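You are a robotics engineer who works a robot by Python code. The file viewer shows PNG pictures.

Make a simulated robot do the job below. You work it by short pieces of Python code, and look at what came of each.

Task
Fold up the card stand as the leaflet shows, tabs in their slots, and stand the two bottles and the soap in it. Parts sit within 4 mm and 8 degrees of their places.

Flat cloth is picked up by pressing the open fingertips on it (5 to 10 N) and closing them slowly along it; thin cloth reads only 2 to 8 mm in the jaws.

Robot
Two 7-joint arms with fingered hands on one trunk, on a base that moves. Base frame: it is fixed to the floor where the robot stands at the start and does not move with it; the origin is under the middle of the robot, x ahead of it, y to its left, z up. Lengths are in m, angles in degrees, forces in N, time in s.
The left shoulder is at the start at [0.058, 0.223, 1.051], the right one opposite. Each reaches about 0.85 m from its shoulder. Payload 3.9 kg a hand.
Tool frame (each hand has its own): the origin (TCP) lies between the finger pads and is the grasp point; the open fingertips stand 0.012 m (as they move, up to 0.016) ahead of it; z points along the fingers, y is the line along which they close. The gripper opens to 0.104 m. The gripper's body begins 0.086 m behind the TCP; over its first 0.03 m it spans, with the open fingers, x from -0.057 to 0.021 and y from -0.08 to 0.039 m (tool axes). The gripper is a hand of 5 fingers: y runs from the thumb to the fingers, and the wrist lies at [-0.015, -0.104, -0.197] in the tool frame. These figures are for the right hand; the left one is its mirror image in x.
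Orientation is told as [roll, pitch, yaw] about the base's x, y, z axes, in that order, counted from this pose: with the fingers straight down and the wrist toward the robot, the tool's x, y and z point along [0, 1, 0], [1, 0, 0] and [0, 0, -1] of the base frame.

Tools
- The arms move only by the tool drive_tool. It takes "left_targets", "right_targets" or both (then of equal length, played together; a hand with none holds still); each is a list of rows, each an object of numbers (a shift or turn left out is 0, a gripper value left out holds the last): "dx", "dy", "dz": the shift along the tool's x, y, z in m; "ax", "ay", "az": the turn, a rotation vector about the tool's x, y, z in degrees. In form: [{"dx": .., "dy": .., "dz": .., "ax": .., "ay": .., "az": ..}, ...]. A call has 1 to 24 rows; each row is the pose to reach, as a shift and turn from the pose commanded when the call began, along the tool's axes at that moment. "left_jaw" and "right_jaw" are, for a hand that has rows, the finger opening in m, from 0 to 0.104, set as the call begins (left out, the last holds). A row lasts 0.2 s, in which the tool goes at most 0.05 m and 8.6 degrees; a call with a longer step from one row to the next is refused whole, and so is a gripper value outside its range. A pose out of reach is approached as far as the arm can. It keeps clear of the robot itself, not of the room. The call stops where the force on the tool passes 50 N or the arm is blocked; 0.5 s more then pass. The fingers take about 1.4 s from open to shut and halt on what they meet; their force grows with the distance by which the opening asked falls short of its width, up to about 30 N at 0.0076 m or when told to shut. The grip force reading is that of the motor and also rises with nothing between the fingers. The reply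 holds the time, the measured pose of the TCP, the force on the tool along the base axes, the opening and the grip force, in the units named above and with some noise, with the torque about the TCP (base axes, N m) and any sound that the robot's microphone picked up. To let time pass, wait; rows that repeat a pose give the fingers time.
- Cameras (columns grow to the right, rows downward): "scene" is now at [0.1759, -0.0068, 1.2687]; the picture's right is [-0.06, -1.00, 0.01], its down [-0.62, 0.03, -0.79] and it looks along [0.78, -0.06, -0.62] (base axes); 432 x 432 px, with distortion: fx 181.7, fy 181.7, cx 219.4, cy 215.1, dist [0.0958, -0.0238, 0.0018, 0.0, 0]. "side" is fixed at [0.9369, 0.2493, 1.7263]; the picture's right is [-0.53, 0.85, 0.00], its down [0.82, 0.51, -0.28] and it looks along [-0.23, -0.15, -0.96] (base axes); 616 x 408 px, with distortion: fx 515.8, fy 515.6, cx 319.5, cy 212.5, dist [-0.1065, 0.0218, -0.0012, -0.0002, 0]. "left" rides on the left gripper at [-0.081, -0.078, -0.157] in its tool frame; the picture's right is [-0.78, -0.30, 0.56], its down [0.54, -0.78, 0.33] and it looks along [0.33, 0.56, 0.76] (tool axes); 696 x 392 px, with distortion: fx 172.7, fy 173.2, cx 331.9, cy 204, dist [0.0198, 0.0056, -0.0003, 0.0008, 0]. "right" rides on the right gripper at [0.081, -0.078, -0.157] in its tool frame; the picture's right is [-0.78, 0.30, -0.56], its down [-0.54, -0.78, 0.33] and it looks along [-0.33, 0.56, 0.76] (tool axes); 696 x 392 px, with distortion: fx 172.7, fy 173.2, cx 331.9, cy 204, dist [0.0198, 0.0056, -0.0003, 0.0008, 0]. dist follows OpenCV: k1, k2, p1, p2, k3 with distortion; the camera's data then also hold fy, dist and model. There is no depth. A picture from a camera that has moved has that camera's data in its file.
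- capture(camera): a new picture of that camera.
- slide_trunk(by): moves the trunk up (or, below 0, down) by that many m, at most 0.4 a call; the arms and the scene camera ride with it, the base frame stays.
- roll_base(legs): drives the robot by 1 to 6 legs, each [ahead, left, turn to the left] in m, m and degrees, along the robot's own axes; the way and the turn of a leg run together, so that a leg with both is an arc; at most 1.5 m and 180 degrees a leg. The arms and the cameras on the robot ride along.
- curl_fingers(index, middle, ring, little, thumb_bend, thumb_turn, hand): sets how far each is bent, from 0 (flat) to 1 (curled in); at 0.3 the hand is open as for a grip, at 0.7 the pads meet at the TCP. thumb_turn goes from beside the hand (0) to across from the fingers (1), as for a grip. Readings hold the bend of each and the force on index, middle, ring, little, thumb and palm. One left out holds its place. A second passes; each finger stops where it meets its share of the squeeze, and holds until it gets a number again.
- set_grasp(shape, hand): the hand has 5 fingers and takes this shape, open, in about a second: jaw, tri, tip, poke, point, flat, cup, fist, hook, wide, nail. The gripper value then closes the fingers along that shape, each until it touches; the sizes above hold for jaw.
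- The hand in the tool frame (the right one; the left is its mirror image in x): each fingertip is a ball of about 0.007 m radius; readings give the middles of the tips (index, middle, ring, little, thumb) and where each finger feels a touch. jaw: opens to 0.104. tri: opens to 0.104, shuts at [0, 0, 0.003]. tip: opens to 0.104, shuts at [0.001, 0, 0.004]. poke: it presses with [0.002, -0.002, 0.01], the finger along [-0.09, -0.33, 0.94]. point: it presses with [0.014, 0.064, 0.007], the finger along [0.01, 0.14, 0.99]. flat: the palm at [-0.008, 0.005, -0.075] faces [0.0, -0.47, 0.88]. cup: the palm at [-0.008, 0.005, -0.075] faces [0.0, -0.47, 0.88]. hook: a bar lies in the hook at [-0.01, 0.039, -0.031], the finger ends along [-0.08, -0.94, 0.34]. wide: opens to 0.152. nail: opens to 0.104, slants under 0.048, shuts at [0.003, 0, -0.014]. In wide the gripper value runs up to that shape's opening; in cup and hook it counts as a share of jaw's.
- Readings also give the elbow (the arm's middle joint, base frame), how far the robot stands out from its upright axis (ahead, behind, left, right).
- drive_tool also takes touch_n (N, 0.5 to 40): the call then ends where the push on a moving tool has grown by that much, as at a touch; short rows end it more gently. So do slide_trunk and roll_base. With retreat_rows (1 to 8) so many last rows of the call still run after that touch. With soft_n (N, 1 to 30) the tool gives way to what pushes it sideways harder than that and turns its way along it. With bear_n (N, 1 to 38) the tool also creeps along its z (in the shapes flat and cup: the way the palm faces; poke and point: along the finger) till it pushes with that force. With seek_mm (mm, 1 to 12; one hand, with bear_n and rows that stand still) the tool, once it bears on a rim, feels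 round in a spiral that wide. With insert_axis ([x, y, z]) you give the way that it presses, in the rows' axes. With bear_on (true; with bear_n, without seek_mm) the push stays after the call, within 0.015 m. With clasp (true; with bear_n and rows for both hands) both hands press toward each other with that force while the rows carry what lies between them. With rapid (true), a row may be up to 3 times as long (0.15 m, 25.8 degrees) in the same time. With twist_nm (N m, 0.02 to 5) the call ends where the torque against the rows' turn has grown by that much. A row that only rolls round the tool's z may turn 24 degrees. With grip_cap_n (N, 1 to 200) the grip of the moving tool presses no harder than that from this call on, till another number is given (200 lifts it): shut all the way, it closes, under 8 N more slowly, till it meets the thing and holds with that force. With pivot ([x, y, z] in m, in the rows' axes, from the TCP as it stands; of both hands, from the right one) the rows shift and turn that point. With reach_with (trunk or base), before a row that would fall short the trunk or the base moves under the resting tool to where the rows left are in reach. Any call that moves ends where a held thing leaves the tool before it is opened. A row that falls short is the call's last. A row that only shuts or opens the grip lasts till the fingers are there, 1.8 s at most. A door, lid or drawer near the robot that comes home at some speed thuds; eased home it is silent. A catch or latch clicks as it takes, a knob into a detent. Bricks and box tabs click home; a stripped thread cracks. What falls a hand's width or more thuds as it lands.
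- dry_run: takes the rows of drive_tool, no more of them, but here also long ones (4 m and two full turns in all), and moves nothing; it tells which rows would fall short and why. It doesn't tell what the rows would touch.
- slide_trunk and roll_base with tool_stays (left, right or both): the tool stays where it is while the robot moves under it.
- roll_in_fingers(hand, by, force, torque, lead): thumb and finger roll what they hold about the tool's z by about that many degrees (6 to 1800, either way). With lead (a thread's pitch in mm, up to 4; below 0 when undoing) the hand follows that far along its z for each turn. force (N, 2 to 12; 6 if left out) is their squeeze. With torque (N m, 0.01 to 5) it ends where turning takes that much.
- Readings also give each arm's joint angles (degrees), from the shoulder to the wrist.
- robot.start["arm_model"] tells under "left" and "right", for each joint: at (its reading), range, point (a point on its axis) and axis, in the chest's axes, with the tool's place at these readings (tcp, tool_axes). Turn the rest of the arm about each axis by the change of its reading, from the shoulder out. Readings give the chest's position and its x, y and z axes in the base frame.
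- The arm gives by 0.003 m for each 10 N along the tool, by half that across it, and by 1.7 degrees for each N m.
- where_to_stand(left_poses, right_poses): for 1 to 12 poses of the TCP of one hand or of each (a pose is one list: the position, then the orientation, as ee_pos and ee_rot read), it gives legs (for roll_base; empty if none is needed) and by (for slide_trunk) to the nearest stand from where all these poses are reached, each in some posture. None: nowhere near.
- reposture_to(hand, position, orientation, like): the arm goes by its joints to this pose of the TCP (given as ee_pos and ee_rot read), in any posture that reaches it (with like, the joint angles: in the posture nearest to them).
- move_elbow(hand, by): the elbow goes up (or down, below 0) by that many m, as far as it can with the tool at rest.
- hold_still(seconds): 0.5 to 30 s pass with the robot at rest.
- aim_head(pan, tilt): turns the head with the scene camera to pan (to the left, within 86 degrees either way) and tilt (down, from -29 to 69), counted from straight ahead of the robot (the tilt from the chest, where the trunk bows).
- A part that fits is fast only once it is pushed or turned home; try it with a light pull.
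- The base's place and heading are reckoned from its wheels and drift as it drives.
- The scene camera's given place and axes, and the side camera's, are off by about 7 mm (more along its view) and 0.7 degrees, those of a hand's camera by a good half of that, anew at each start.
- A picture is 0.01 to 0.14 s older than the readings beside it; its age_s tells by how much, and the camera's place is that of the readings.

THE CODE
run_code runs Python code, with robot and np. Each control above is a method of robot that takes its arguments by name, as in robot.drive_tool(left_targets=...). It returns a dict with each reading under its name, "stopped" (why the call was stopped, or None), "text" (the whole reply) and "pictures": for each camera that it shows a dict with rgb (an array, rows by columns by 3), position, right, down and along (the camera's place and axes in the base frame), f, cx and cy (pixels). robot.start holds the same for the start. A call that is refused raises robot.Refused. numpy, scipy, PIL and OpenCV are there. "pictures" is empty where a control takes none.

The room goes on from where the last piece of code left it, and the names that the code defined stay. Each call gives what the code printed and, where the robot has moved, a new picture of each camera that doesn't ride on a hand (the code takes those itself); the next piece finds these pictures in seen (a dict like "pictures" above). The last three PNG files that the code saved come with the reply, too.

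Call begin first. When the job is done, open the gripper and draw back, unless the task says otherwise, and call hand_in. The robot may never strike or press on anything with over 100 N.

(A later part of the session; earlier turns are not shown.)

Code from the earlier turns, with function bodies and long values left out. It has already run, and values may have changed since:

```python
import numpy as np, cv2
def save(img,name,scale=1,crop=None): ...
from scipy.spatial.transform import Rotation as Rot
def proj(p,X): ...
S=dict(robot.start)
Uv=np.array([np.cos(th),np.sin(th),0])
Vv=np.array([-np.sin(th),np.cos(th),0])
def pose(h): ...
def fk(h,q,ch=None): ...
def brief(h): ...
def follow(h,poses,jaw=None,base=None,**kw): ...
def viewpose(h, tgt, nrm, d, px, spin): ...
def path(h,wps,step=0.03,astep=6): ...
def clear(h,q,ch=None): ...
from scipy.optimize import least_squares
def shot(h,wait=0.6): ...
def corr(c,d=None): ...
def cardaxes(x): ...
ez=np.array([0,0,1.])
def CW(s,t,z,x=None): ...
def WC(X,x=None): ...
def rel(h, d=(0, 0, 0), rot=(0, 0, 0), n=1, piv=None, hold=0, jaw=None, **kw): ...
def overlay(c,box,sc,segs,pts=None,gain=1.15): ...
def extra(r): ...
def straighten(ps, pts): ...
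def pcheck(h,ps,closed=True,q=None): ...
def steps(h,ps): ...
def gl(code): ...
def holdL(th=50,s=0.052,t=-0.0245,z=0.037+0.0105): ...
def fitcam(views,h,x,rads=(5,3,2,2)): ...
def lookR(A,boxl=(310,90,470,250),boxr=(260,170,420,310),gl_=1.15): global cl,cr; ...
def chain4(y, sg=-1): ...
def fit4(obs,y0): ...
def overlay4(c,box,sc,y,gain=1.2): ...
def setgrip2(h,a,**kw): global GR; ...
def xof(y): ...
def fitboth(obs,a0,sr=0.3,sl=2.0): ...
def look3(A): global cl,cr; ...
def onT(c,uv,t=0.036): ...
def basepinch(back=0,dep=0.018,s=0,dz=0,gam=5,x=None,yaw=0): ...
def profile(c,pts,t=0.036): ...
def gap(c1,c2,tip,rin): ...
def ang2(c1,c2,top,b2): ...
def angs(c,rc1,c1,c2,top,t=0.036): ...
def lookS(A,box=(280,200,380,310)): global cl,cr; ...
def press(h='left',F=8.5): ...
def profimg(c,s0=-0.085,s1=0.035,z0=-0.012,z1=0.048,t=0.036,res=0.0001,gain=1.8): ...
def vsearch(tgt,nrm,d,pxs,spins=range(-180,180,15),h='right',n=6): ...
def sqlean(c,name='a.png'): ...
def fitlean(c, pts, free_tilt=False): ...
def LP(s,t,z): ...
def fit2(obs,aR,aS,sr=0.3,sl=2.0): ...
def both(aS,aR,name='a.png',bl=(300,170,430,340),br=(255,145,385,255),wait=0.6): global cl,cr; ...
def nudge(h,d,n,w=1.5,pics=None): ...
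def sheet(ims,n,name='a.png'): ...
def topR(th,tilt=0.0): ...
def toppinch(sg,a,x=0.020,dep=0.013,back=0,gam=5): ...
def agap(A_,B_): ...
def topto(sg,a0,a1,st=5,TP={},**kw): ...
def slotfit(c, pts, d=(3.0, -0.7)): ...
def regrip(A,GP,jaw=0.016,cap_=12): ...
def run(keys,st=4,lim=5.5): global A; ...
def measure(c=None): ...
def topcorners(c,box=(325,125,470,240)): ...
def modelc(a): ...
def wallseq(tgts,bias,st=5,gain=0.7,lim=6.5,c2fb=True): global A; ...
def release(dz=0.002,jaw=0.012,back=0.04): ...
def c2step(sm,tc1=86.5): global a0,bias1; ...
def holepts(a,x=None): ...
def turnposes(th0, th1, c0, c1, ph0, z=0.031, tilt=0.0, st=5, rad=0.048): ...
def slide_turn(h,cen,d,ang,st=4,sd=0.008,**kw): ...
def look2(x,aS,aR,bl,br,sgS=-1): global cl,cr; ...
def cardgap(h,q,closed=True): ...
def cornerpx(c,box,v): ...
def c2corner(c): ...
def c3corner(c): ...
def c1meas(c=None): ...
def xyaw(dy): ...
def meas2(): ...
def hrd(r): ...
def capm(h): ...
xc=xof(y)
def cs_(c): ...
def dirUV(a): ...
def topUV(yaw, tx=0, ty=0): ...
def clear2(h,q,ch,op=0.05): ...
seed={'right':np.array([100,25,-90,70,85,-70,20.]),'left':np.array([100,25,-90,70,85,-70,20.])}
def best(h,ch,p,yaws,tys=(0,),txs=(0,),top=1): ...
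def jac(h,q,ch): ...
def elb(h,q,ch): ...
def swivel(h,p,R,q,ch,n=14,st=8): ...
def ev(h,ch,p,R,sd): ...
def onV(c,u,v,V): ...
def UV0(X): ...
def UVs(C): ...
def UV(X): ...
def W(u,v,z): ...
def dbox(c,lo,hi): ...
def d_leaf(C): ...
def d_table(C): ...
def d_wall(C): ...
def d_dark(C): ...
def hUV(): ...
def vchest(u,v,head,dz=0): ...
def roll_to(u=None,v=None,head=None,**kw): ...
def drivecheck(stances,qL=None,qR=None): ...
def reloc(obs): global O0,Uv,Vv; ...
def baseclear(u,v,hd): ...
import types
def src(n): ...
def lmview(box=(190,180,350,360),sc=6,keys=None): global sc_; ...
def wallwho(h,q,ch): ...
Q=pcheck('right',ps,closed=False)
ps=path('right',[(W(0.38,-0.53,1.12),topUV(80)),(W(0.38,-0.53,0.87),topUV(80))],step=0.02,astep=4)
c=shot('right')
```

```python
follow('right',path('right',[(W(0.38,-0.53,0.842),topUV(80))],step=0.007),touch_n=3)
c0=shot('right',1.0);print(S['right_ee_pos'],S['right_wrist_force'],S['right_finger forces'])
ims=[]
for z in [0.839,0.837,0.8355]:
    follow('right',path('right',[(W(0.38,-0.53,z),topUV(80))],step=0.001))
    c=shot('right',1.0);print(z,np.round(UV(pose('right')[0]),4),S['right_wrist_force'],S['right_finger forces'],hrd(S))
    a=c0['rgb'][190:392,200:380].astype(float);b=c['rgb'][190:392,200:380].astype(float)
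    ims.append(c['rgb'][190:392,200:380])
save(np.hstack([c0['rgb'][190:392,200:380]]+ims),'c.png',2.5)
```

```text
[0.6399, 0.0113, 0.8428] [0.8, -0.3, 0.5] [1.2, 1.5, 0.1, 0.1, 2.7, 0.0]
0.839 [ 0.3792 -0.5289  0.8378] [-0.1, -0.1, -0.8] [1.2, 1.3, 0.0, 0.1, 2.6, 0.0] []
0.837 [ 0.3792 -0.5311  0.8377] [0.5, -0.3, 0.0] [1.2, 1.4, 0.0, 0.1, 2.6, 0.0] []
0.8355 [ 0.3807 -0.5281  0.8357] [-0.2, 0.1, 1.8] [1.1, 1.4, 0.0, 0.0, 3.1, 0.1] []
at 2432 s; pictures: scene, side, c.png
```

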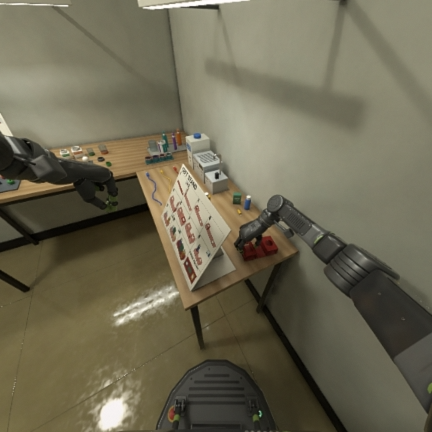

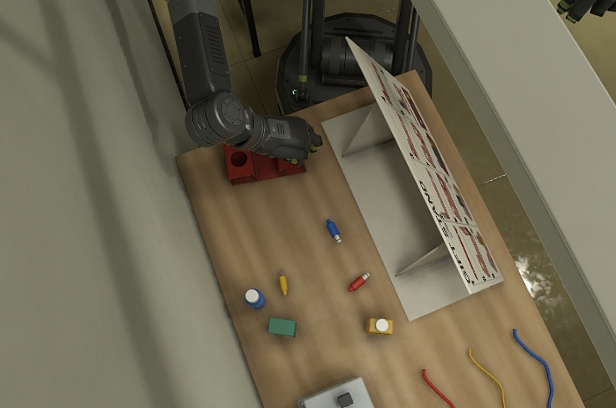

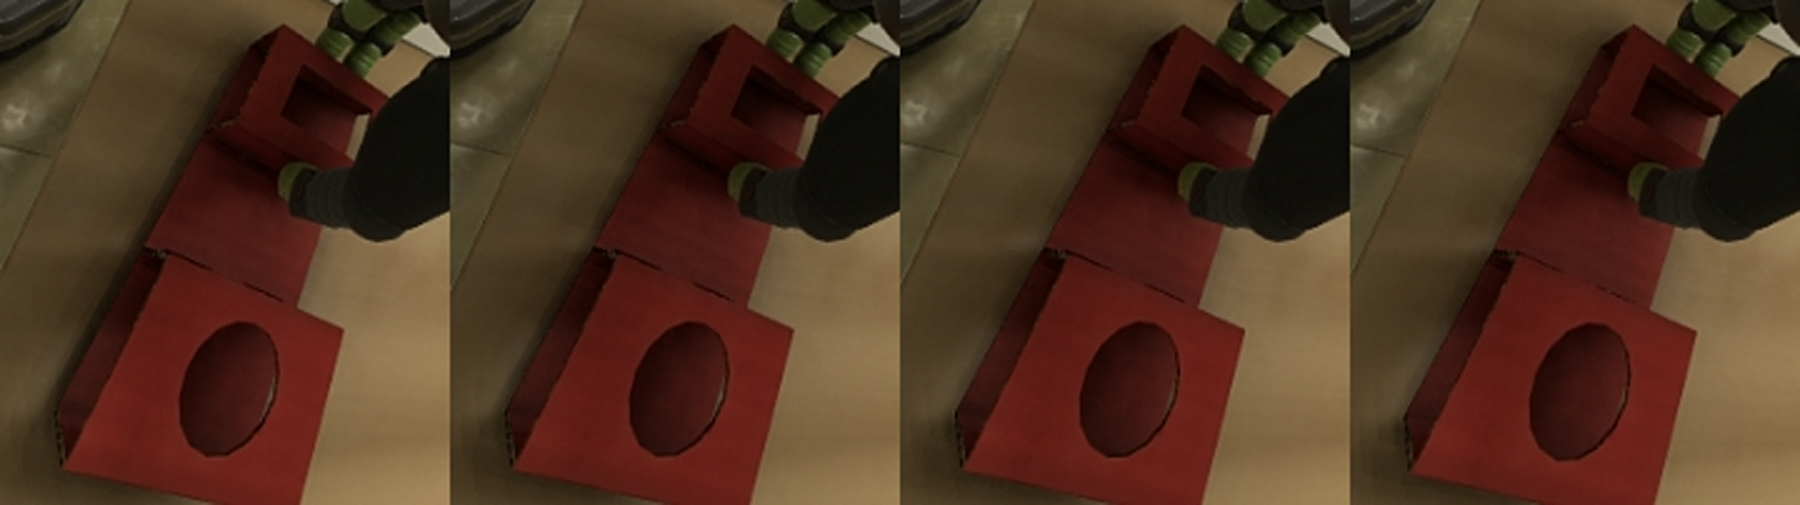

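```python
r=rel('right',n=1,hold=4,jaw=0.066);print(hrd(r));brief('right')
c1=shot('right')
r=rel('right',(0,0,0.03),n=6);print(hrd(r));brief('right')
c2=shot('right')
save(np.hstack([c1['rgb'][150:392,180:420],c2['rgb'][150:392,180:420]]),'c.png',3)
```

```text
[]
right t 2433.6 UV [ 0.3804 -0.5295  0.835 ] rot [0.2, -0.1, 134.9] F [-0.6, 0.5, 0.4] w 0.0657 ff 0.0 [0.1, 0.0, 0.0, 0.0, 0.1, 0.0] q [58.1, 16.0, -58.5, 39.7, 92.1, -80.5, -95.3] elb [ 0.0863 -0.5754  1.0996] stop None
[]
right t 2435.8 UV [ 0.3805 -0.528   0.8653] rot [0.1, -0.1, 134.9] F [0.6, -0.6, 0.5] w 0.0657 ff 0.0 [0.0, 0.0, 0.0, 0.1, 0.0, 0.0] q [59.0, 18.5, -57.7, 46.3, 92.0, -82.5, -90.3] elb [ 0.0793 -0.587   1.1074] stop None
at 2436 s; pictures: scene, side, c.png
```

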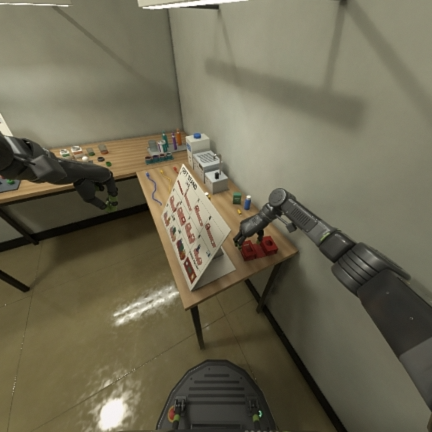

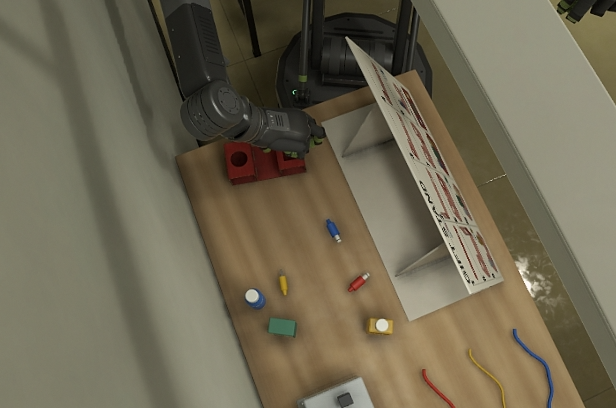

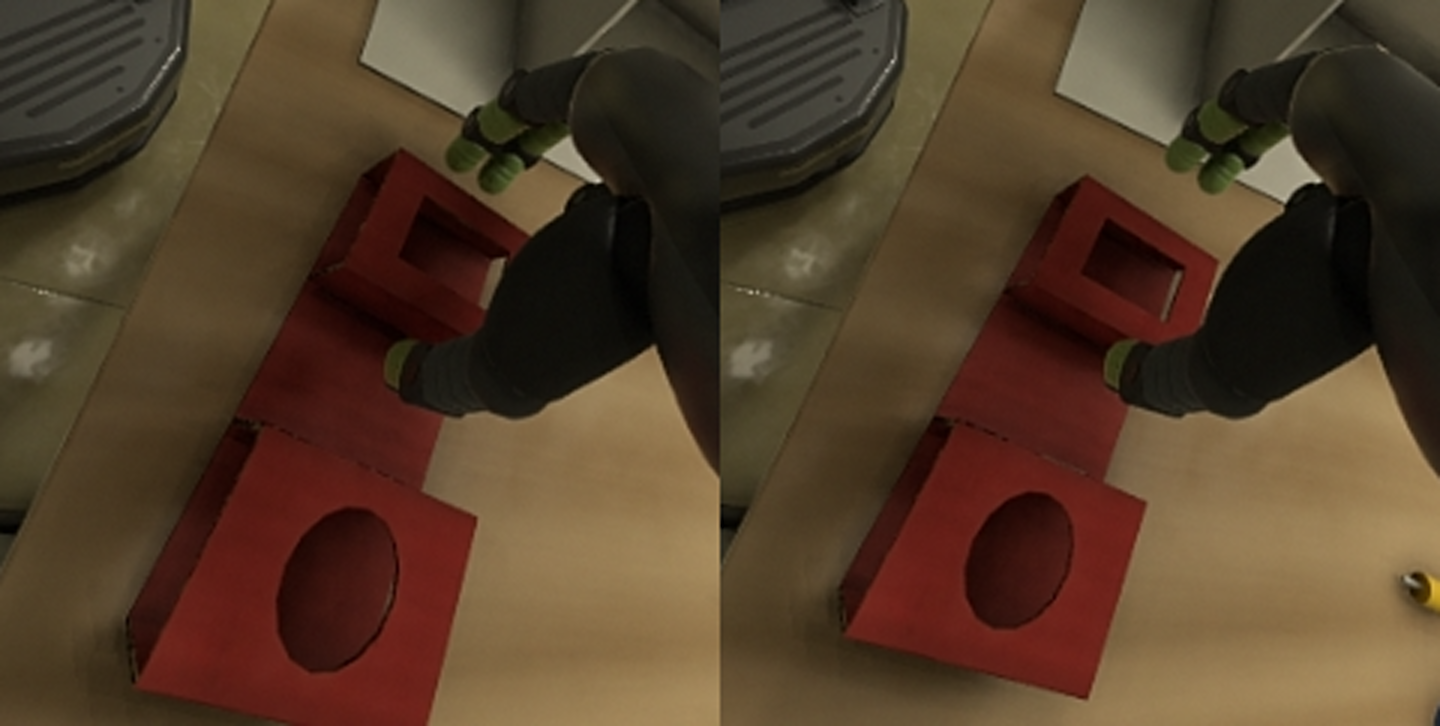

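```python
xc_dark=xc.copy()
yd=dirUV(80);cen=W(0.3804,-0.5292,0.803)-0.0465*yd
xc=np.r_[cen,np.arctan2(yd[1],yd[0])];es,et=cardaxes(xc);print(es,et,yd)
r=rel('right',(0,0,0.02),n=4)
c3=shot('right')
for nm in ['aS','aR']: print(nm,globals().get(nm))
```

```text
[-0.7045  0.7097  0.    ] [-0.7097 -0.7045  0.    ] [-0.7045  0.7097  0.    ]
aS [75.2739 86.6545 95.4009]
aR [74.1503 77.7282 75.4802]
at 2438 s; pictures: scene, side
```

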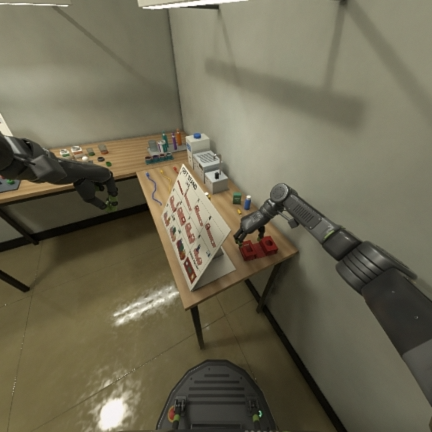

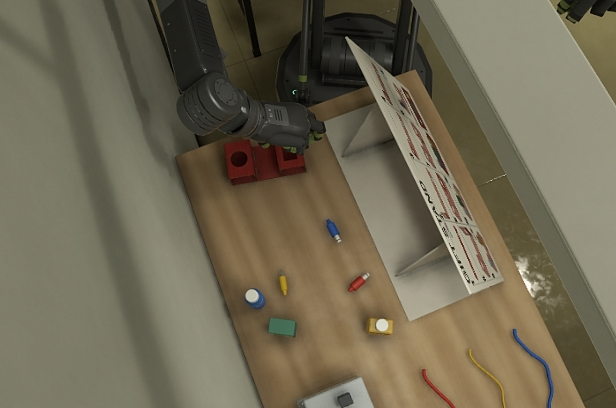

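```python
ZT=0.0357
def standsegs(x=None,holes=True,base=True):
    sg=[]
    def poly(P,cl=True):
        for i in range(len(P)-(0 if cl else 1)):sg.append((CW(*P[i],x),CW(*P[(i+1)%len(P)],x)))
    for s_ in(1,-1):poly([(s_*.023,-.036,ZT),(s_*.073,-.036,ZT),(s_*.073,.036,ZT),(s_*.023,.036,ZT)])
    if base:poly([(-.073,-.036,0),(.073,-.036,0),(.073,.036,0),(-.073,.036,0)])
    if holes:
        poly([(.048-.01275,-.02085,ZT),(.048+.01275,-.02085,ZT),(.048+.01275,.02085,ZT),(.048-.01275,.02085,ZT)])
        poly([(-.048+.0158*np.cos(a),.0158*np.sin(a),ZT) for a in np.linspace(0,2*np.pi,7)[:-1]]) if False else None
        for a in np.linspace(0,2*np.pi,25)[:-1]:P_=CW(-.048+.0158*np.cos(a),.0158*np.sin(a),ZT,x);sg.append((P_,P_))
    return sg
save(overlay(c3,np.array([205,200,365,370]),6,standsegs(),gain=1.6),'a.png')
save(overlay(c2,np.array([205,200,365,392]),5,standsegs(),gain=1.6),'b.png')
```

```text
at 2438 s; pictures: a.png, b.png
```

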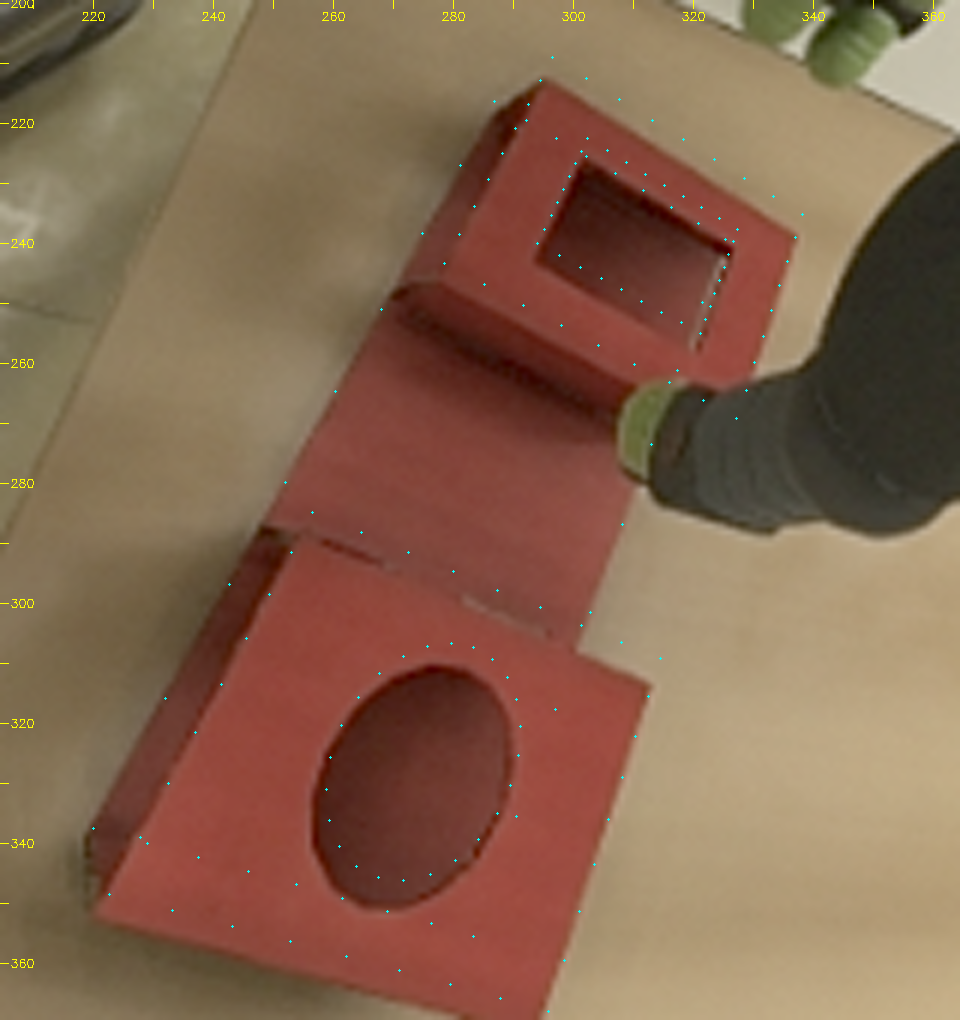

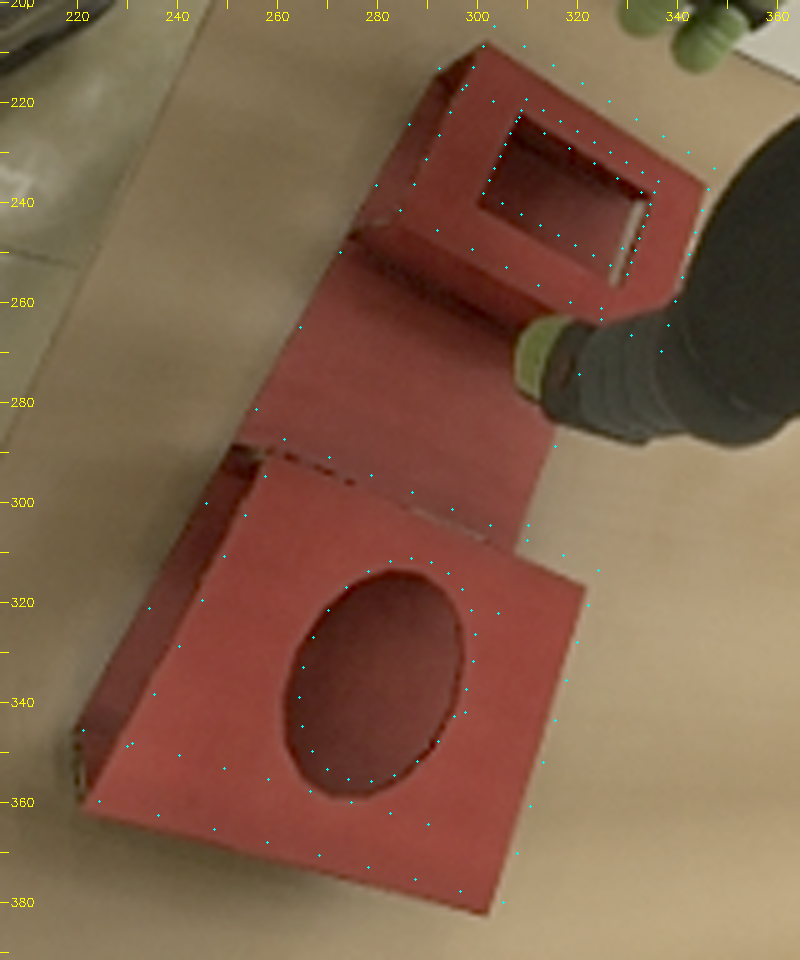

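```python
xc[:3]+=-0.003*es+0.0*et
tgt=CW(0,0.036,0.018)
for el in (10,20):
  nrm=et*np.cos(np.radians(el))+ez*np.sin(np.radians(el))
  print('el',el)
  vsearch(tgt,nrm,0.13,[(230,200),(200,260),(260,130),(160,200),(200,120),(330,100)],n=5)
```

```text
el 10
(84, (200, 260), 135, [0.048, 0.07, 0.117, 0.243, 0.163], np.float64(0.051), np.float64(0.316), [9.0, 24.0, -22.0, 90.0, 109.0, -30.0, -169.0], [0.065, -0.006, 0.108])
(85, (200, 260), 120, [0.076, 0.069, 0.094, 0.24, 0.149], np.float64(0.065), np.float64(0.316), [8.0, 20.0, -14.0, 86.0, 119.0, -36.0, -169.0], [0.038, -0.009, 0.121])
(85, (200, 260), 150, [0.022, 0.059, 0.015, 0.396, 0.237], np.float64(0.034), np.float64(0.316), [46.0, 45.0, -87.0, 92.0, 72.0, 14.0, -112.0], [0.087, -0.003, 0.089])
(88, (230, 200), 90, [0.123, 0.07, 0.067, 0.288, 0.216], np.float64(0.058), np.float64(0.316), [19.0, 40.0, -46.0, 90.0, 57.0, 15.0, -87.0], [-0.014, -0.015, 0.115])
(88, (230, 200), 105, [0.096, 0.07, 0.095, 0.265, 0.199], np.float64(0.055), np.float64(0.316), [14.0, 34.0, -39.0, 93.0, 34.0, 5.0, -85.0], [0.014, -0.015, 0.114])
el 20
(74, (200, 260), 135, [0.051, 0.077, 0.082, 0.295, 0.198], np.float64(0.042), np.float64(0.316), [21.0, 34.0, -40.0, 90.0, 104.0, -20.0, -147.0], [0.065, -0.021, 0.099])
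(75, (200, 260), 120, [0.079, 0.076, 0.09, 0.266, 0.175], np.float64(0.056), np.float64(0.316), [15.0, 27.0, -25.0, 87.0, 111.0, -28.0, -149.0], [0.038, -0.026, 0.112])
(75, (200, 260), 150, [0.025, 0.054, 0.051, 0.336, 0.215], np.float64(0.027), np.float64(0.316), [31.0, 39.0, -58.0, 92.0, 85.0, -14.0, -132.0], [0.087, -0.014, 0.081])
(78, (230, 200), 90, [0.123, 0.077, 0.083, 0.284, 0.202], np.float64(0.048), np.float64(0.316), [18.0, 35.0, -38.0, 90.0, 46.0, -3.0, -77.0], [-0.014, -0.031, 0.104])
(79, (230, 200), 105, [0.096, 0.078, 0.084, 0.287, 0.199], np.float64(0.047), np.float64(0.316), [19.0, 34.0, -41.0, 93.0, 33.0, -9.0, -78.0], [0.014, -0.031, 0.104])
at 2438 s; pictures: none, as the robot has not moved
```

```python
nrm=et*np.cos(np.radians(20))+ez*np.sin(np.radians(20))
pv,Rv=viewpose('right',tgt,nrm,0.13,(230,200),90)
p0,R0=pose('right')
ps=path('right',[(p0+0.04*ez,R0),(pv+0.02*ez,Rv),(pv,Rv)],step=0.02,astep=5)
Q=pcheck('right',ps,closed=False)
print(Q[::3].round())
print(np.array([clear('right',q) for q in Q[::3]]).round(3))
```

```text
right 45 err 0.1635 marg 0.0 clear [-0.008  0.022 -0.065  0.476  0.14 ] card 0.015 arm 0.23 q [  57.   12.   10.    2.   91.  -65. -172.]
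[[  78.    9. -102.   62.   79. -105. -172.]
 [  76.    6.  -95.   48.   82. -109. -172.]
 [  76.    1.  -96.   33.   90. -109. -172.]
 [  75.   -6.  -90.   13.   90. -110. -172.]
 [  75.   -3.  -85.   15.   94. -110. -159.]
 [  75.   -2.  -80.   10.   96. -108. -148.]
 [  75.   -2.  -77.    7.   99. -105. -138.]
 [  76.   -2.  -74.    2.  102. -102. -129.]
 [  76.   -0.  -72.    2.  104.  -97. -117.]
 [  76.    1.  -70.    2.  107.  -92. -111.]
 [  75.    4.  -68.    2.  110.  -85. -118.]
 [  72.    7.  -64.    2.  116.  -77. -128.]
 [  68.   11.  -58.    2.  125.  -71. -145.]
 [  59.   13.  -27.    2.  121.  -68. -172.]
 [  59.   13.   10.    2.   91.  -67. -172.]]
[[-0.008  0.075  0.113  0.487  0.176]
 [ 0.018  0.078  0.129  0.487  0.166]
 [ 0.041  0.082  0.106  0.487  0.155]
 [ 0.073  0.086  0.081  0.487  0.14 ]
 [ 0.066  0.093  0.069  0.487  0.147]
 [ 0.06   0.095  0.064  0.487  0.148]
 [ 0.063  0.099  0.059  0.487  0.15 ]
 [ 0.072  0.102  0.041  0.487  0.15 ]
 [ 0.082  0.103  0.026  0.487  0.154]
 [ 0.094  0.101  0.01   0.487  0.158]
 [ 0.116  0.093 -0.012  0.487  0.163]
 [ 0.13   0.081 -0.035  0.487  0.168]
 [ 0.147  0.063 -0.054  0.487  0.173]
 [ 0.159  0.031 -0.058  0.48   0.171]
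 [ 0.186  0.033 -0.065  0.479  0.177]]
at 2438 s; pictures: none, as the robot has not moved
```

```python
fn=[(k,v) for k,v in globals().items() if isinstance(v,types.FunctionType) and v.__code__.co_filename.startswith('code')]
import dis
def gl(f):
    out=set()
    def rec(co):
        for i in dis.get_instructions(co):
            if i.opname=='LOAD_GLOBAL':out.add(i.argval)
        for c_ in co.co_consts:
            if isinstance(c_,types.CodeType):rec(c_)
    rec(f.__code__);return out
used={}
for k,f in fn:
    for g in gl(f):
        if g in globals() and not callable(globals()[g]) and not isinstance(globals()[g],types.ModuleType):used.setdefault(g,[]).append(k)
print(used)
print(R0)
```

```text
{'q0': ['sc'], 'CAM': ['sc'], 'tg': ['sc'], 'S': ['upd', 'check', 'iks', 'planvia', 'tipsW', 'jpath', 'basepose', 'roll_to', 'servo', 'status', 'jcheck', 'pcheck', 'press', 'vsearch', 'nudge', 'both', 'topto', 'run', 'drivecheck'], 'Uv': ['W', 'rleaf', 'rtop', 'rdark', 'dirUV', 'UVs', 'hUV', 'reloc'], 'Vv': ['W', 'rtop', 'rdark', 'dirUV', 'onV', 'UVs', 'reloc'], 'O0': ['W', 'UVs', 'reloc'], 'LU': ['d_leaf'], 'LB': ['d_leaf'], 'LT': ['d_leaf'], 'VW': ['d_wall'], '_AMc': ['iks', 'planvia', 'track', 'pcheck', 'swivel'], 'rng': ['iks', 'planvia'], 'robot': ['repost', 'roll_to', 'shot', 'rel', 'servo', 'regrip', 'press', 'nudge', 'topto', 'run', 'slide_turn', 'capm'], 'seed': ['best'], 'LTOP': ['foldpose', 'foldpose2', 'wire', 'panelT', 'chainpts', 'chain4'], 'HB': ['foldpose', 'foldpose2', 'wire', 'panelT', 'chainpts', 'chain4', 'toppinch', 'modelc', 'holepts'], 'LW': ['foldpose', 'foldpose2', 'wire', 'panelT', 'chainpts', 'chain4', 'toppinch', 'modelc', 'holepts'], 'DM': ['corr', 'fitflat', 'fitcam', 'cs_'], 'GEO': ['fitflat', 'fitpart', 'fitcam'], 'xc': ['CW', 'WC', 'foldpose2',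 'panelT', 'status', 'holdL', 'xof', 'basepinch', 'sqlean', 'nudge', 'both', 'topto', 'slotfit', 'run'], 'ez': ['foldpose2', 'panelT', 'holdL', 'basepinch', 'press', 'profimg', 'topR', 'toppinch', 'release', 'topUV', 'reloc'], 'LIN': ['wire', 'chainpts', 'chain4'], 'GR': ['setgrip', 'handat', 'setgrip2'], 'cr': ['look2', 'lookR', 'look3', 'gap', 'ang2', 'lookS', 'both'], 'cl': ['look2', 'lookR', 'look3', 'lookS', 'both'], 'ZC': ['cardgap'], 'et': ['xof', 'onT', 'toppinch', 'release'], 'es': ['xof', 'onT', 'profimg', 'topR', 'toppinch', 'turnposes'], 'CL0': ['modelc', 'c1meas', 'meas2'], 'OFFC': ['measure', 'c1meas', 'meas2'], 'XC0': ['c1meas', 'holepts', 'xyaw'], 'OFF3': ['meas2'], 'A': ['wallseq'], 'bias1': ['c2step'], 'TP': ['c2step'], 'a0': ['c2step'], 'Vv0': ['UV0'], 'Uv0': ['UV0'], 'LM': ['lmview'], 'sc_': ['lmview'], 'ZT': ['standsegs']}
[[-0.7083 -0.7059 -0.0037]
 [-0.7059  0.7083 -0.0012]
 [ 0.0035  0.0017 -1.    ]]
at 2438 s; pictures: none, as the robot has not moved
```

```python
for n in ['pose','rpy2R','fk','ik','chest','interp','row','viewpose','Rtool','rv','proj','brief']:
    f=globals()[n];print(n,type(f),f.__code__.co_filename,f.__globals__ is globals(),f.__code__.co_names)
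print(pose('right'),S['right_ee_rot'])
print(fk('right',np.array(S['right_joint angles']))[:2])
```

```text
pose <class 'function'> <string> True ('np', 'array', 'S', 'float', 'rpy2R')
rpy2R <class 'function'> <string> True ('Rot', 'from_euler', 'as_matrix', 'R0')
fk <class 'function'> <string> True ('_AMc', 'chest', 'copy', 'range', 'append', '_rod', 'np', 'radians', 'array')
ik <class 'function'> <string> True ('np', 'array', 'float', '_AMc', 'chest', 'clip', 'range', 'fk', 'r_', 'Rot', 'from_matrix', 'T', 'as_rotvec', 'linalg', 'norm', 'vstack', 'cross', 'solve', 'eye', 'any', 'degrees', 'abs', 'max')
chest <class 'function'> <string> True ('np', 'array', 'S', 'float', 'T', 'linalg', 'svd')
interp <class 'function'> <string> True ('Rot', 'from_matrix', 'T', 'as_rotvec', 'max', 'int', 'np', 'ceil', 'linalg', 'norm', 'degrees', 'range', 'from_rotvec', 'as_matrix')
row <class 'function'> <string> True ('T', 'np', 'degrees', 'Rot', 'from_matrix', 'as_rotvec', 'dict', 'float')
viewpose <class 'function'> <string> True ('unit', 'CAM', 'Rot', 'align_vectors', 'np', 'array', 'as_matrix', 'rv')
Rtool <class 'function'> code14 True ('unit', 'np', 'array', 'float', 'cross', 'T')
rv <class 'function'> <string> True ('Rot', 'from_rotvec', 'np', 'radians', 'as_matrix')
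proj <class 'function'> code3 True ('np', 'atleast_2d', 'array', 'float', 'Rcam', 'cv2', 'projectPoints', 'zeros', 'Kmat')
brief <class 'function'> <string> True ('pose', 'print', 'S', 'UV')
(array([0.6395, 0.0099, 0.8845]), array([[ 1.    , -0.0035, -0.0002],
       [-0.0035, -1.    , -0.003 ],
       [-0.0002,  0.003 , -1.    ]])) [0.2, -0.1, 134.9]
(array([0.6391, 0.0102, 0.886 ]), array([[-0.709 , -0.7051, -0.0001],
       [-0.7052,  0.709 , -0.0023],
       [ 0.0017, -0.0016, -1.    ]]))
at 2438 s; pictures: none, as the robot has not moved
```

```python
R0=np.array([[0,1,0],[1,0,0],[0,0,-1.]])
for h_ in ('right','left'):
    print(np.degrees(Rot.from_matrix(pose(h_)[1].T@fk(h_,np.array(S[h_+'_joint angles']))[1]).magnitude()))
used={}
for k,f in list(globals().items()):
    if isinstance(f,types.FunctionType) and f.__globals__ is globals():
        for g in gl(f):
            if g in globals() and not callable(globals()[g]) and not isinstance(globals()[g],types.ModuleType):used.setdefault(g,[]).append(k)
print({k:v[:3] for k,v in used.items()})
pA,RA=pose('right')
pv,Rv=viewpose('right',tgt,nrm,0.13,(230,200),90)
ps=path('right',[(pA+0.04*ez,RA),(pv+0.02*ez,Rv),(pv,Rv)],step=0.02,astep=5)
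Q=pcheck('right',ps,closed=False)
print(Q[::3].round())
print(np.array([clear('right',q) for q in Q[::3]]).round(3))
```

```text
0.22253263417394198
0.1599200680730409
{'q0': ['sc'], 'CAM': ['sc', 'viewpose'], 'tg': ['sc'], 'S': ['upd', 'pose', 'chest'], 'R0': ['rpy2R', 'R2rpy'], '_AMc': ['fk', 'ik', 'iks'], 'robot': ['follow', 'dry', 'cap'], 'Uv': ['W', 'rleaf', 'rtop'], 'Vv': ['W', 'rtop', 'rdark'], 'O0': ['W', 'UVs', 'reloc'], 'LU': ['d_leaf'], 'LB': ['d_leaf', 'leafpt'], 'LT': ['d_leaf', 'leafpt'], 'VW': ['d_wall'], 'rng': ['iks', 'planvia'], 'seed': ['best'], 'LTOP': ['foldpose', 'foldpose2', 'wire'], 'HB': ['foldpose', 'foldpose2', 'wire'], 'LW': ['foldpose', 'foldpose2', 'wire'], 'DM': ['corr', 'fitflat', 'fitcam'], 'GEO': ['fitflat', 'fitpart', 'fitcam'], 'xc': ['CW', 'WC', 'foldpose2'], 'ez': ['foldpose2', 'panelT', 'holdL'], 'LIN': ['wire', 'chainpts', 'chain4'], 'GR': ['setgrip', 'handat', 'setgrip2'], 'cr': ['look2', 'lookR', 'look3'], 'cl': ['look2', 'lookR', 'look3'], 'ZC': ['cardgap'], 'et': ['xof', 'onT', 'toppinch'], 'es': ['xof', 'onT', 'profimg'], 'CL0': ['modelc', 'c1meas', 'meas2'], 'OFFC': ['measure', 'c1meas', 'meas2'], 'XC0': ['c1meas', 'holepts', 'xyaw'], 'OFF3': ['meas2'], 'A': ['wallseq'], 'bias1': ['c2step'], 'TP': ['c2step'], 'a0': ['c2step'], 'Vv0': ['UV0'], 'Uv0': ['UV0'], 'LM': ['lmview'], 'sc_': ['lmview'], 'ZT': ['standsegs']}
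right 21 err 0.0002 marg 28.2 clear [0.071 0.077 0.025 0.283 0.188] card 0.043 arm 0.316 q [ 18.  35. -38.  90.  42.  -3. -73.]
[[ 60.  20. -57.  51.  93. -85. -86.]
 [ 60.  25. -55.  61.  92. -82. -82.]
 [ 53.  33. -53.  76.  87. -68. -79.]
 [ 45.  39. -50.  87.  79. -53. -77.]
 [ 37.  42. -48.  94.  69. -36. -74.]
 [ 27.  41. -43.  96.  54. -21. -71.]
 [ 18.  35. -35.  94.  41.  -7. -72.]]
[[0.071 0.084 0.037 0.477 0.188]
 [0.075 0.111 0.037 0.471 0.2  ]
 [0.085 0.11  0.035 0.441 0.214]
 [0.095 0.111 0.026 0.406 0.225]
 [0.105 0.112 0.028 0.369 0.229]
 [0.116 0.109 0.045 0.328 0.224]
 [0.123 0.09  0.082 0.283 0.203]]
at 2438 s; pictures: none, as the robot has not moved
```

```python
Rm=RA@Rot.from_rotvec(0.5*Rot.from_matrix(RA.T@Rv).as_rotvec()).as_matrix()
pm=(pA+0.04*ez+pv+0.02*ez)/2+0.025*Vv
ps=path('right',[(pA+0.04*ez,RA),(pm,Rm),(pv+0.02*ez,Rv),(pv,Rv)],step=0.02,astep=5)
Q=pcheck('right',ps,closed=False)
follow('right',ps,touch_n=8)
brief('right');print(clear('right',S['right_joint angles']))
c4=shot('right');save(c4['rgb'],'b.png',2)
save(overlay(c4,np.array([120,100,340,320]),5,standsegs(),gain=1.6),'a.png')
```

```text
right 21 err 0.0002 marg 28.2 clear [0.071 0.077 0.028 0.285 0.188] card 0.043 arm 0.316 q [ 19.  36. -39.  90.  38.  -3. -69.]
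right t 2444.9 UV [ 0.4008 -0.5967  0.9076] rot [-71.2, -10.8, 108.5] F [-0.3, 0.6, -0.4] w 0.0658 ff 0.0 [0.0, 0.1, 0.0, 0.1, 0.0, 0.1] q [18.6, 35.5, -38.4, 90.8, 36.1, -3.2, -66.9] elb [-0.1178 -0.5916  1.007 ] stop None
[0.1217 0.0781 0.0815 0.2832 0.2029]
at 2446 s; pictures: scene, side, b.png, a.png
```

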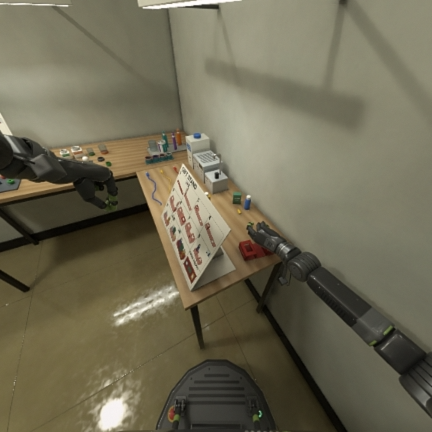

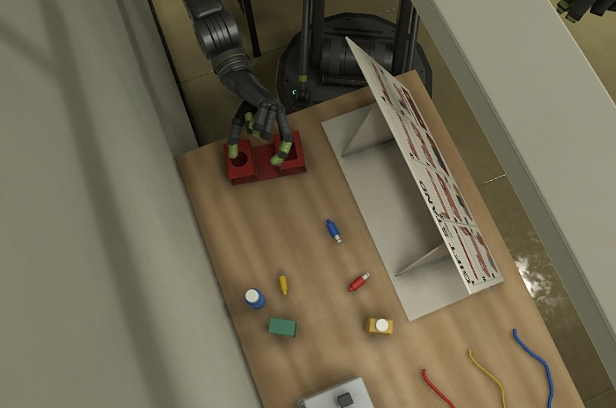

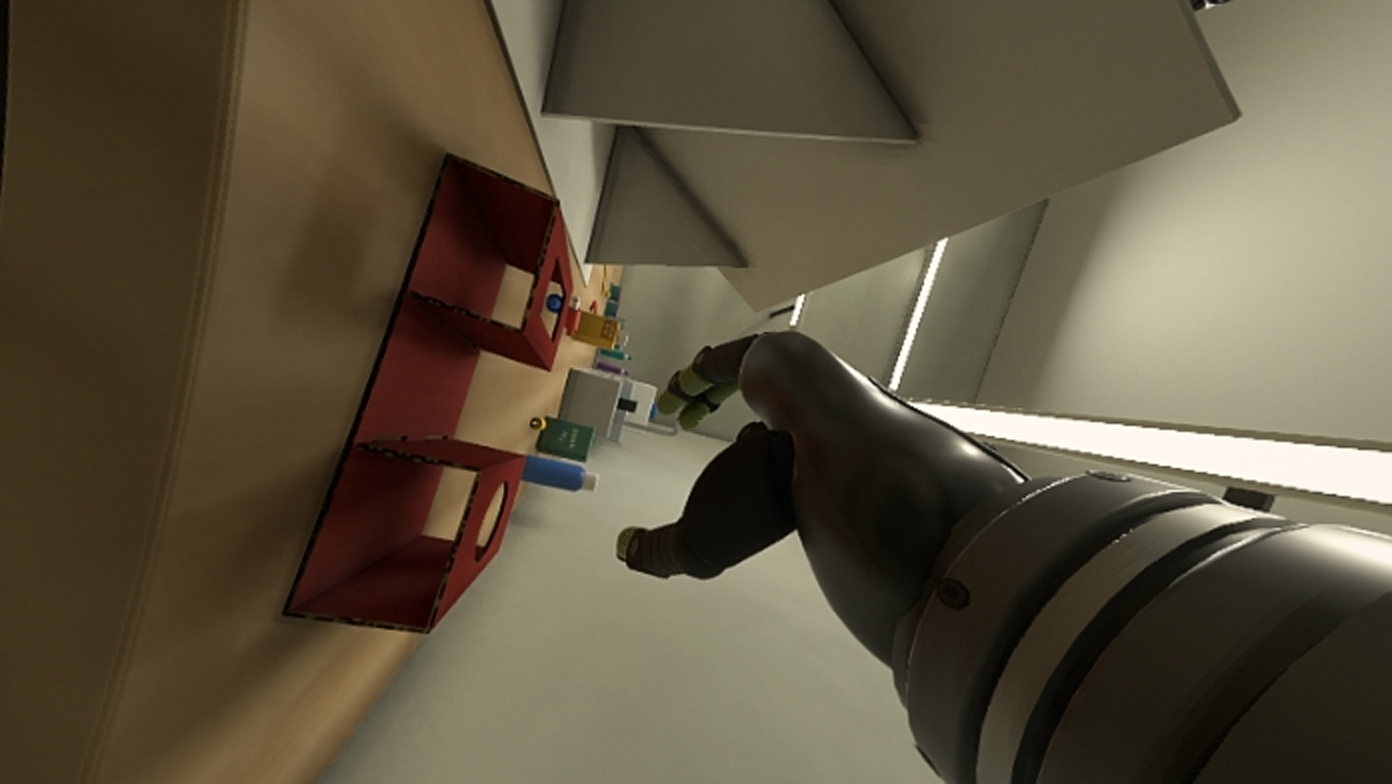

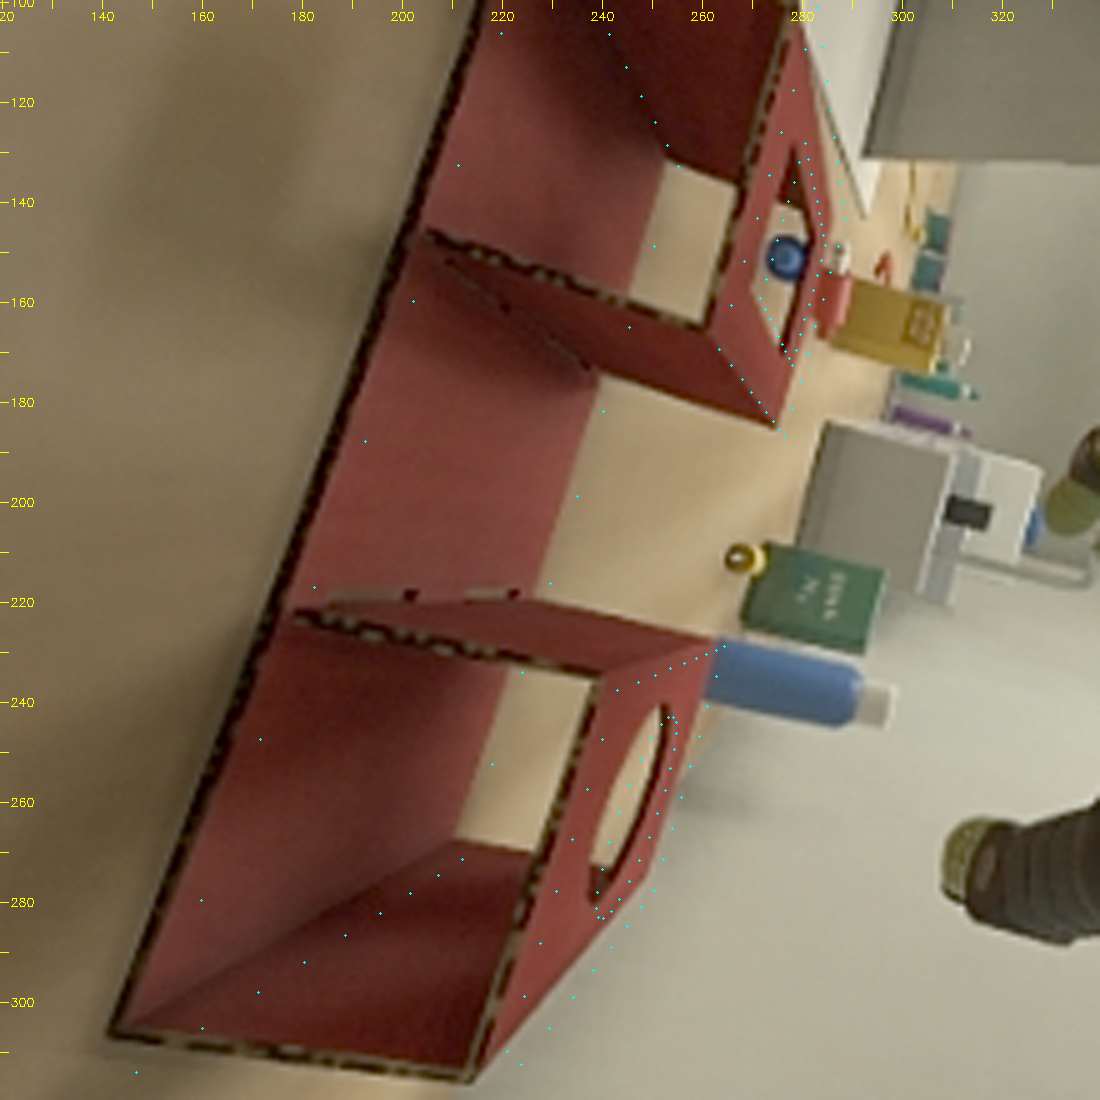

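```python
def fitpts(obs,x0=None,zfree=False):
    x0=xc if x0 is None else x0
    def mk(y):
        x=x0.copy();x[:2]+=y[:2];x[3]+=y[2]
        if zfree:x[2]+=y[3]
        return x
    def res(y):return np.concatenate([proj(corr(c_),CW(*P_,mk(y)))[0]-uv for c_,P_,uv in obs])
    o=least_squares(res,[0,0,0,0.],x_scale=[.001,.001,.01,.001]);print('res',o.fun.round(1));return mk(o.x)
obs=[(c4,(-.073,.036,-.002),(141.5,307)),(c4,(-.073,.036,ZT),(214,316.5)),(c4,(.073,.036,ZT),(279.5,100)),(c4,(.073,.036,-.002),(223,76.5)),(c4,(.023,-.036,ZT),(275,185)),(c4,(-.023,-.036,ZT),(262.5,227.5)),
     (c3,(-.073,.036,ZT),(220,351.5)),(c3,(.073,.036,ZT),(295.5,212.5)),(c3,(.073,-.036,ZT),(337.3,238.5)),(c3,(-.023,-.036,ZT),(313,313.5))]
x_=fitpts(obs,zfree=True);print(WC(x_[:3]),np.degrees(x_[3]-xc[3]))
x4=fitpts(obs[:6],zfree=True);print(WC(x4[:3]),np.degrees(x4[3]-xc[3]))
xk=xc.copy();xc=x4.copy();es,et=cardaxes(xc)
save(profimg(c4,-0.085,0.085,-0.01,0.05,res=0.00012,gain=2.0),'a.png')
xc=x_.copy();es,et=cardaxes(xc);print(UV(xc[:3]),np.degrees(xc[3])-np.degrees(np.arctan2(Uv[1],Uv[0])))
```

```text
res [-1.4  2.2  0.7  0.3  0.7 -0.3 -0.8  1.6 -0.4  0.5  0.1 -0.3  2.7 -0.9  1.  -1.1  0.5 -1.1  0.9 -2.1]
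[ 0.0012 -0.0015 -0.0025] -0.21937764987820005
res [-0.7  0.9  1.  -1.   0.7 -0.7 -0.7  1.2 -0.4 -0.   0.2 -0.8]
[ 0.0017 -0.0019 -0.0026] -0.13612171836727785
[ 0.3735 -0.5771  0.8005] 79.7806223501218
at 2446 s; pictures: a.png
```

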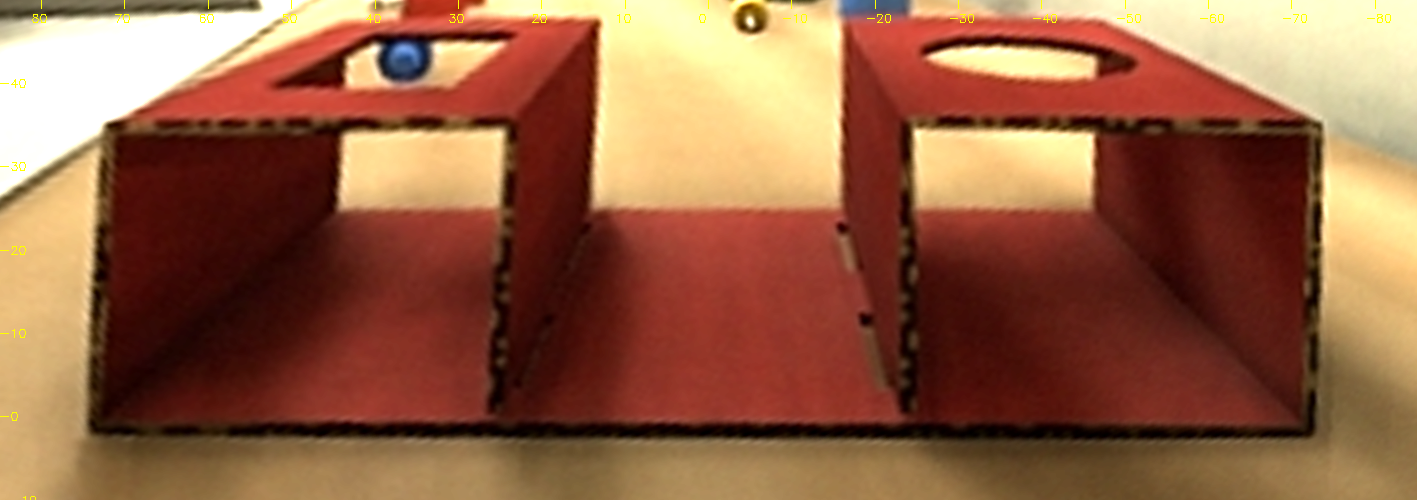

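```python
yawS=np.degrees(xc[3])-np.degrees(np.arctan2(Uv[1],Uv[0]))
tR=CW(-.048,0,0);tS=CW(.048,0,0);tM=CW(0,0,0)
print(UV(tR),UV(tS),yawS)
seed['left']=np.array([78,85,-112,110,35,-60,110.])
for st in [(-0.035,-0.39,-80),(-0.035,-0.39,-88),(-0.035,-0.36,-80),(-0.035,-0.39,-72)]:
    ch=vchest(*st);print(st)
    print(' blue',best('left',ch,W(0.612,-0.675,0.86),[-60,-45,-30,-15,0],(0,-10),top=3))
    print(' yel',best('left',ch,W(0.736,-0.502,0.865),[62.5,-27.5],(0,),top=2))
    print(' soap',best('left',ch,W(0.676,-0.65,0.85),[-30],(0,),top=2))
    print(' insR',best('left',ch,tR+0.06*ez,[-45,-30,-10,20],(0,),top=4))
    print(' insS',best('left',ch,tS+0.06*ez,[-10,80,-100],(0,),top=3))
    print(' insM',best('left',ch,tM+0.05*ez,[-10],(0,),top=2))
```

```text
[ 0.365  -0.6243  0.8005] [ 0.382  -0.5298  0.8005] 79.7806223501218
(-0.035, -0.39, -80)
 blue [(0.024, -30, -10, 0, [76, 85, -114, 91, 36, -34, 101]), (0.015, -45, -10, 0, [76, 86, -115, 87, 47, -21, 77]), (0.012, -45, 0, 0, [77, 84, -114, 90, 40, -33, 78])]
 yel [(0.051, 62.5, 0, 0, [73, 77, -112, 58, 76, -78, 131]), (-0.012, -27.5, 0, 0, [70, 99, -114, 80, 53, -21, 72])]
 soap [(0.029, -30, 0, 0, [76, 82, -115, 80, 45, -34, 85])]
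 insR [(0.055, -30, 0, 0, [71, 70, -117, 131, 21, -85, 131]), (0.048, -45, 0, 0, [71, 75, -119, 132, 13, -74, 118]), (0.017, -10, 0, 0, [71, 63, -114, 127, 34, -95, 147]), (-0.023, 20, 0, 0, [68, 58, -105, 118, 54, -103, 168])]
 insS [(0.024, -10, 0, 0, [66, 77, -121, 138, 21, -94, 150]), (-0.029, -100, 0, 0, [61, 104, -117, 128, 2, -14, 65])]
 insM [(0.053, -10, 0, 0, [67, 69, -118, 132, 28, -94, 150])]
(-0.035, -0.39, -88)
 blue [(0.024, -30, -10, 0, [74, 96, -116, 96, 31, -32, 107]), (0.015, -45, -10, 0, [72, 97, -115, 92, 39, -18, 86]), (0.012, -45, 0, 0, [75, 95, -115, 95, 36, -31, 84])]
 yel [(0.051, 62.5, 0, 0, [75, 88, -118, 63, 79, -74, 133]), (-0.012, -27.5, 0, 0, [65, 108, -118, 82, 45, -15, 84])]
 soap [(0.029, -30, 0, 0, [74, 93, -117, 84, 41, -32, 90])]
 insR [(0.06, -45, 0, 0, [68, 84, -122, 136, 8, -75, 124]), (0.055, -30, 0, 0, [68, 79, -120, 135, 18, -85, 136]), (0.017, -10, 0, 0, [69, 72, -116, 132, 32, -95, 153]), (-0.023, 20, 0, 0, [47, 68, -84, 124, 49, -108, 168])]
 insS [(-0.029, -100, 0, 0, [68, 115, -129, 130, -14, -12, 78])]
 insM [(0.058, -10, 0, 0, [65, 77, -121, 136, 25, -93, 156])]
(-0.035, -0.36, -80)
 blue [(0.024, -30, -10, 0, [76, 80, -113, 87, 39, -35, 99]), (0.015, -45, -10, 0, [78, 81, -116, 83, 51, -22, 75]), (0.012, -45, 0, 0, [78, 79, -114, 86, 44, -34, 77])]
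 yel [(0.051, 62.5, 0, 0, [73, 72, -111, 52, 78, -79, 130]), (-0.012, -27.5, 0, 0, [72, 96, -114, 79, 54, -24, 71])]
 soap [(0.029, -30, 0, 0, [76, 77, -115, 75, 49, -35, 83])]
 insR [(0.055, -30, 0, 0, [72, 66, -115, 126, 25, -84, 129]), (0.045, -45, 0, 0, [72, 71, -117, 128, 17, -74, 117]), (0.017, -10, 0, 0, [72, 60, -112, 122, 37, -94, 145]), (-0.023, 20, 0, 0, [71, 54, -106, 112, 57, -102, 166])]
 insS [(0.021, -10, 0, 0, [68, 73, -118, 135, 26, -94, 149]), (-0.029, -100, 0, 0, [61, 100, -113, 127, 13, -16, 58])]
 insM [(0.047, -10, 0, 0, [69, 66, -115, 128, 31, -94, 148])]
(-0.035, -0.39, -72)
 blue [(0.024, -30, -10, 0, [77, 73, -113, 86, 41, -35, 95]), (0.015, -45, -10, 0, [80, 74, -117, 82, 54, -22, 70]), (0.012, -45, 0, 0, [79, 71, -114, 84, 45, -34, 74])]
 yel [(0.051, 62.5, 0, 0, [73, 63, -108, 49, 74, -81, 128]), (-0.014, -27.5, 0, 0, [76, 88, -115, 77, 56, -25, 65])]
 soap [(0.029, -30, 0, 0, [77, 70, -114, 73, 50, -35, 79])]
 insR [(0.05, -30, 0, 0, [72, 60, -115, 126, 24, -84, 126]), (0.038, -45, 0, 0, [73, 66, -116, 127, 17, -73, 113]), (0.017, -10, 0, 0, [72, 54, -112, 122, 36, -95, 142]), (-0.023, 20, 0, 0, [71, 48, -105, 112, 54, -104, 163])]
 insS [(0.013, -10, 0, 0, [68, 69, -118, 134, 24, -94, 144]), (-0.028, -100, 0, 0, [62, 95, -110, 126, 28, -17, 40])]
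 insM [(0.037, -10, 0, 0, [69, 60, -115, 127, 30, -94, 144])]
at 2446 s; pictures: none, as the robot has not moved
```

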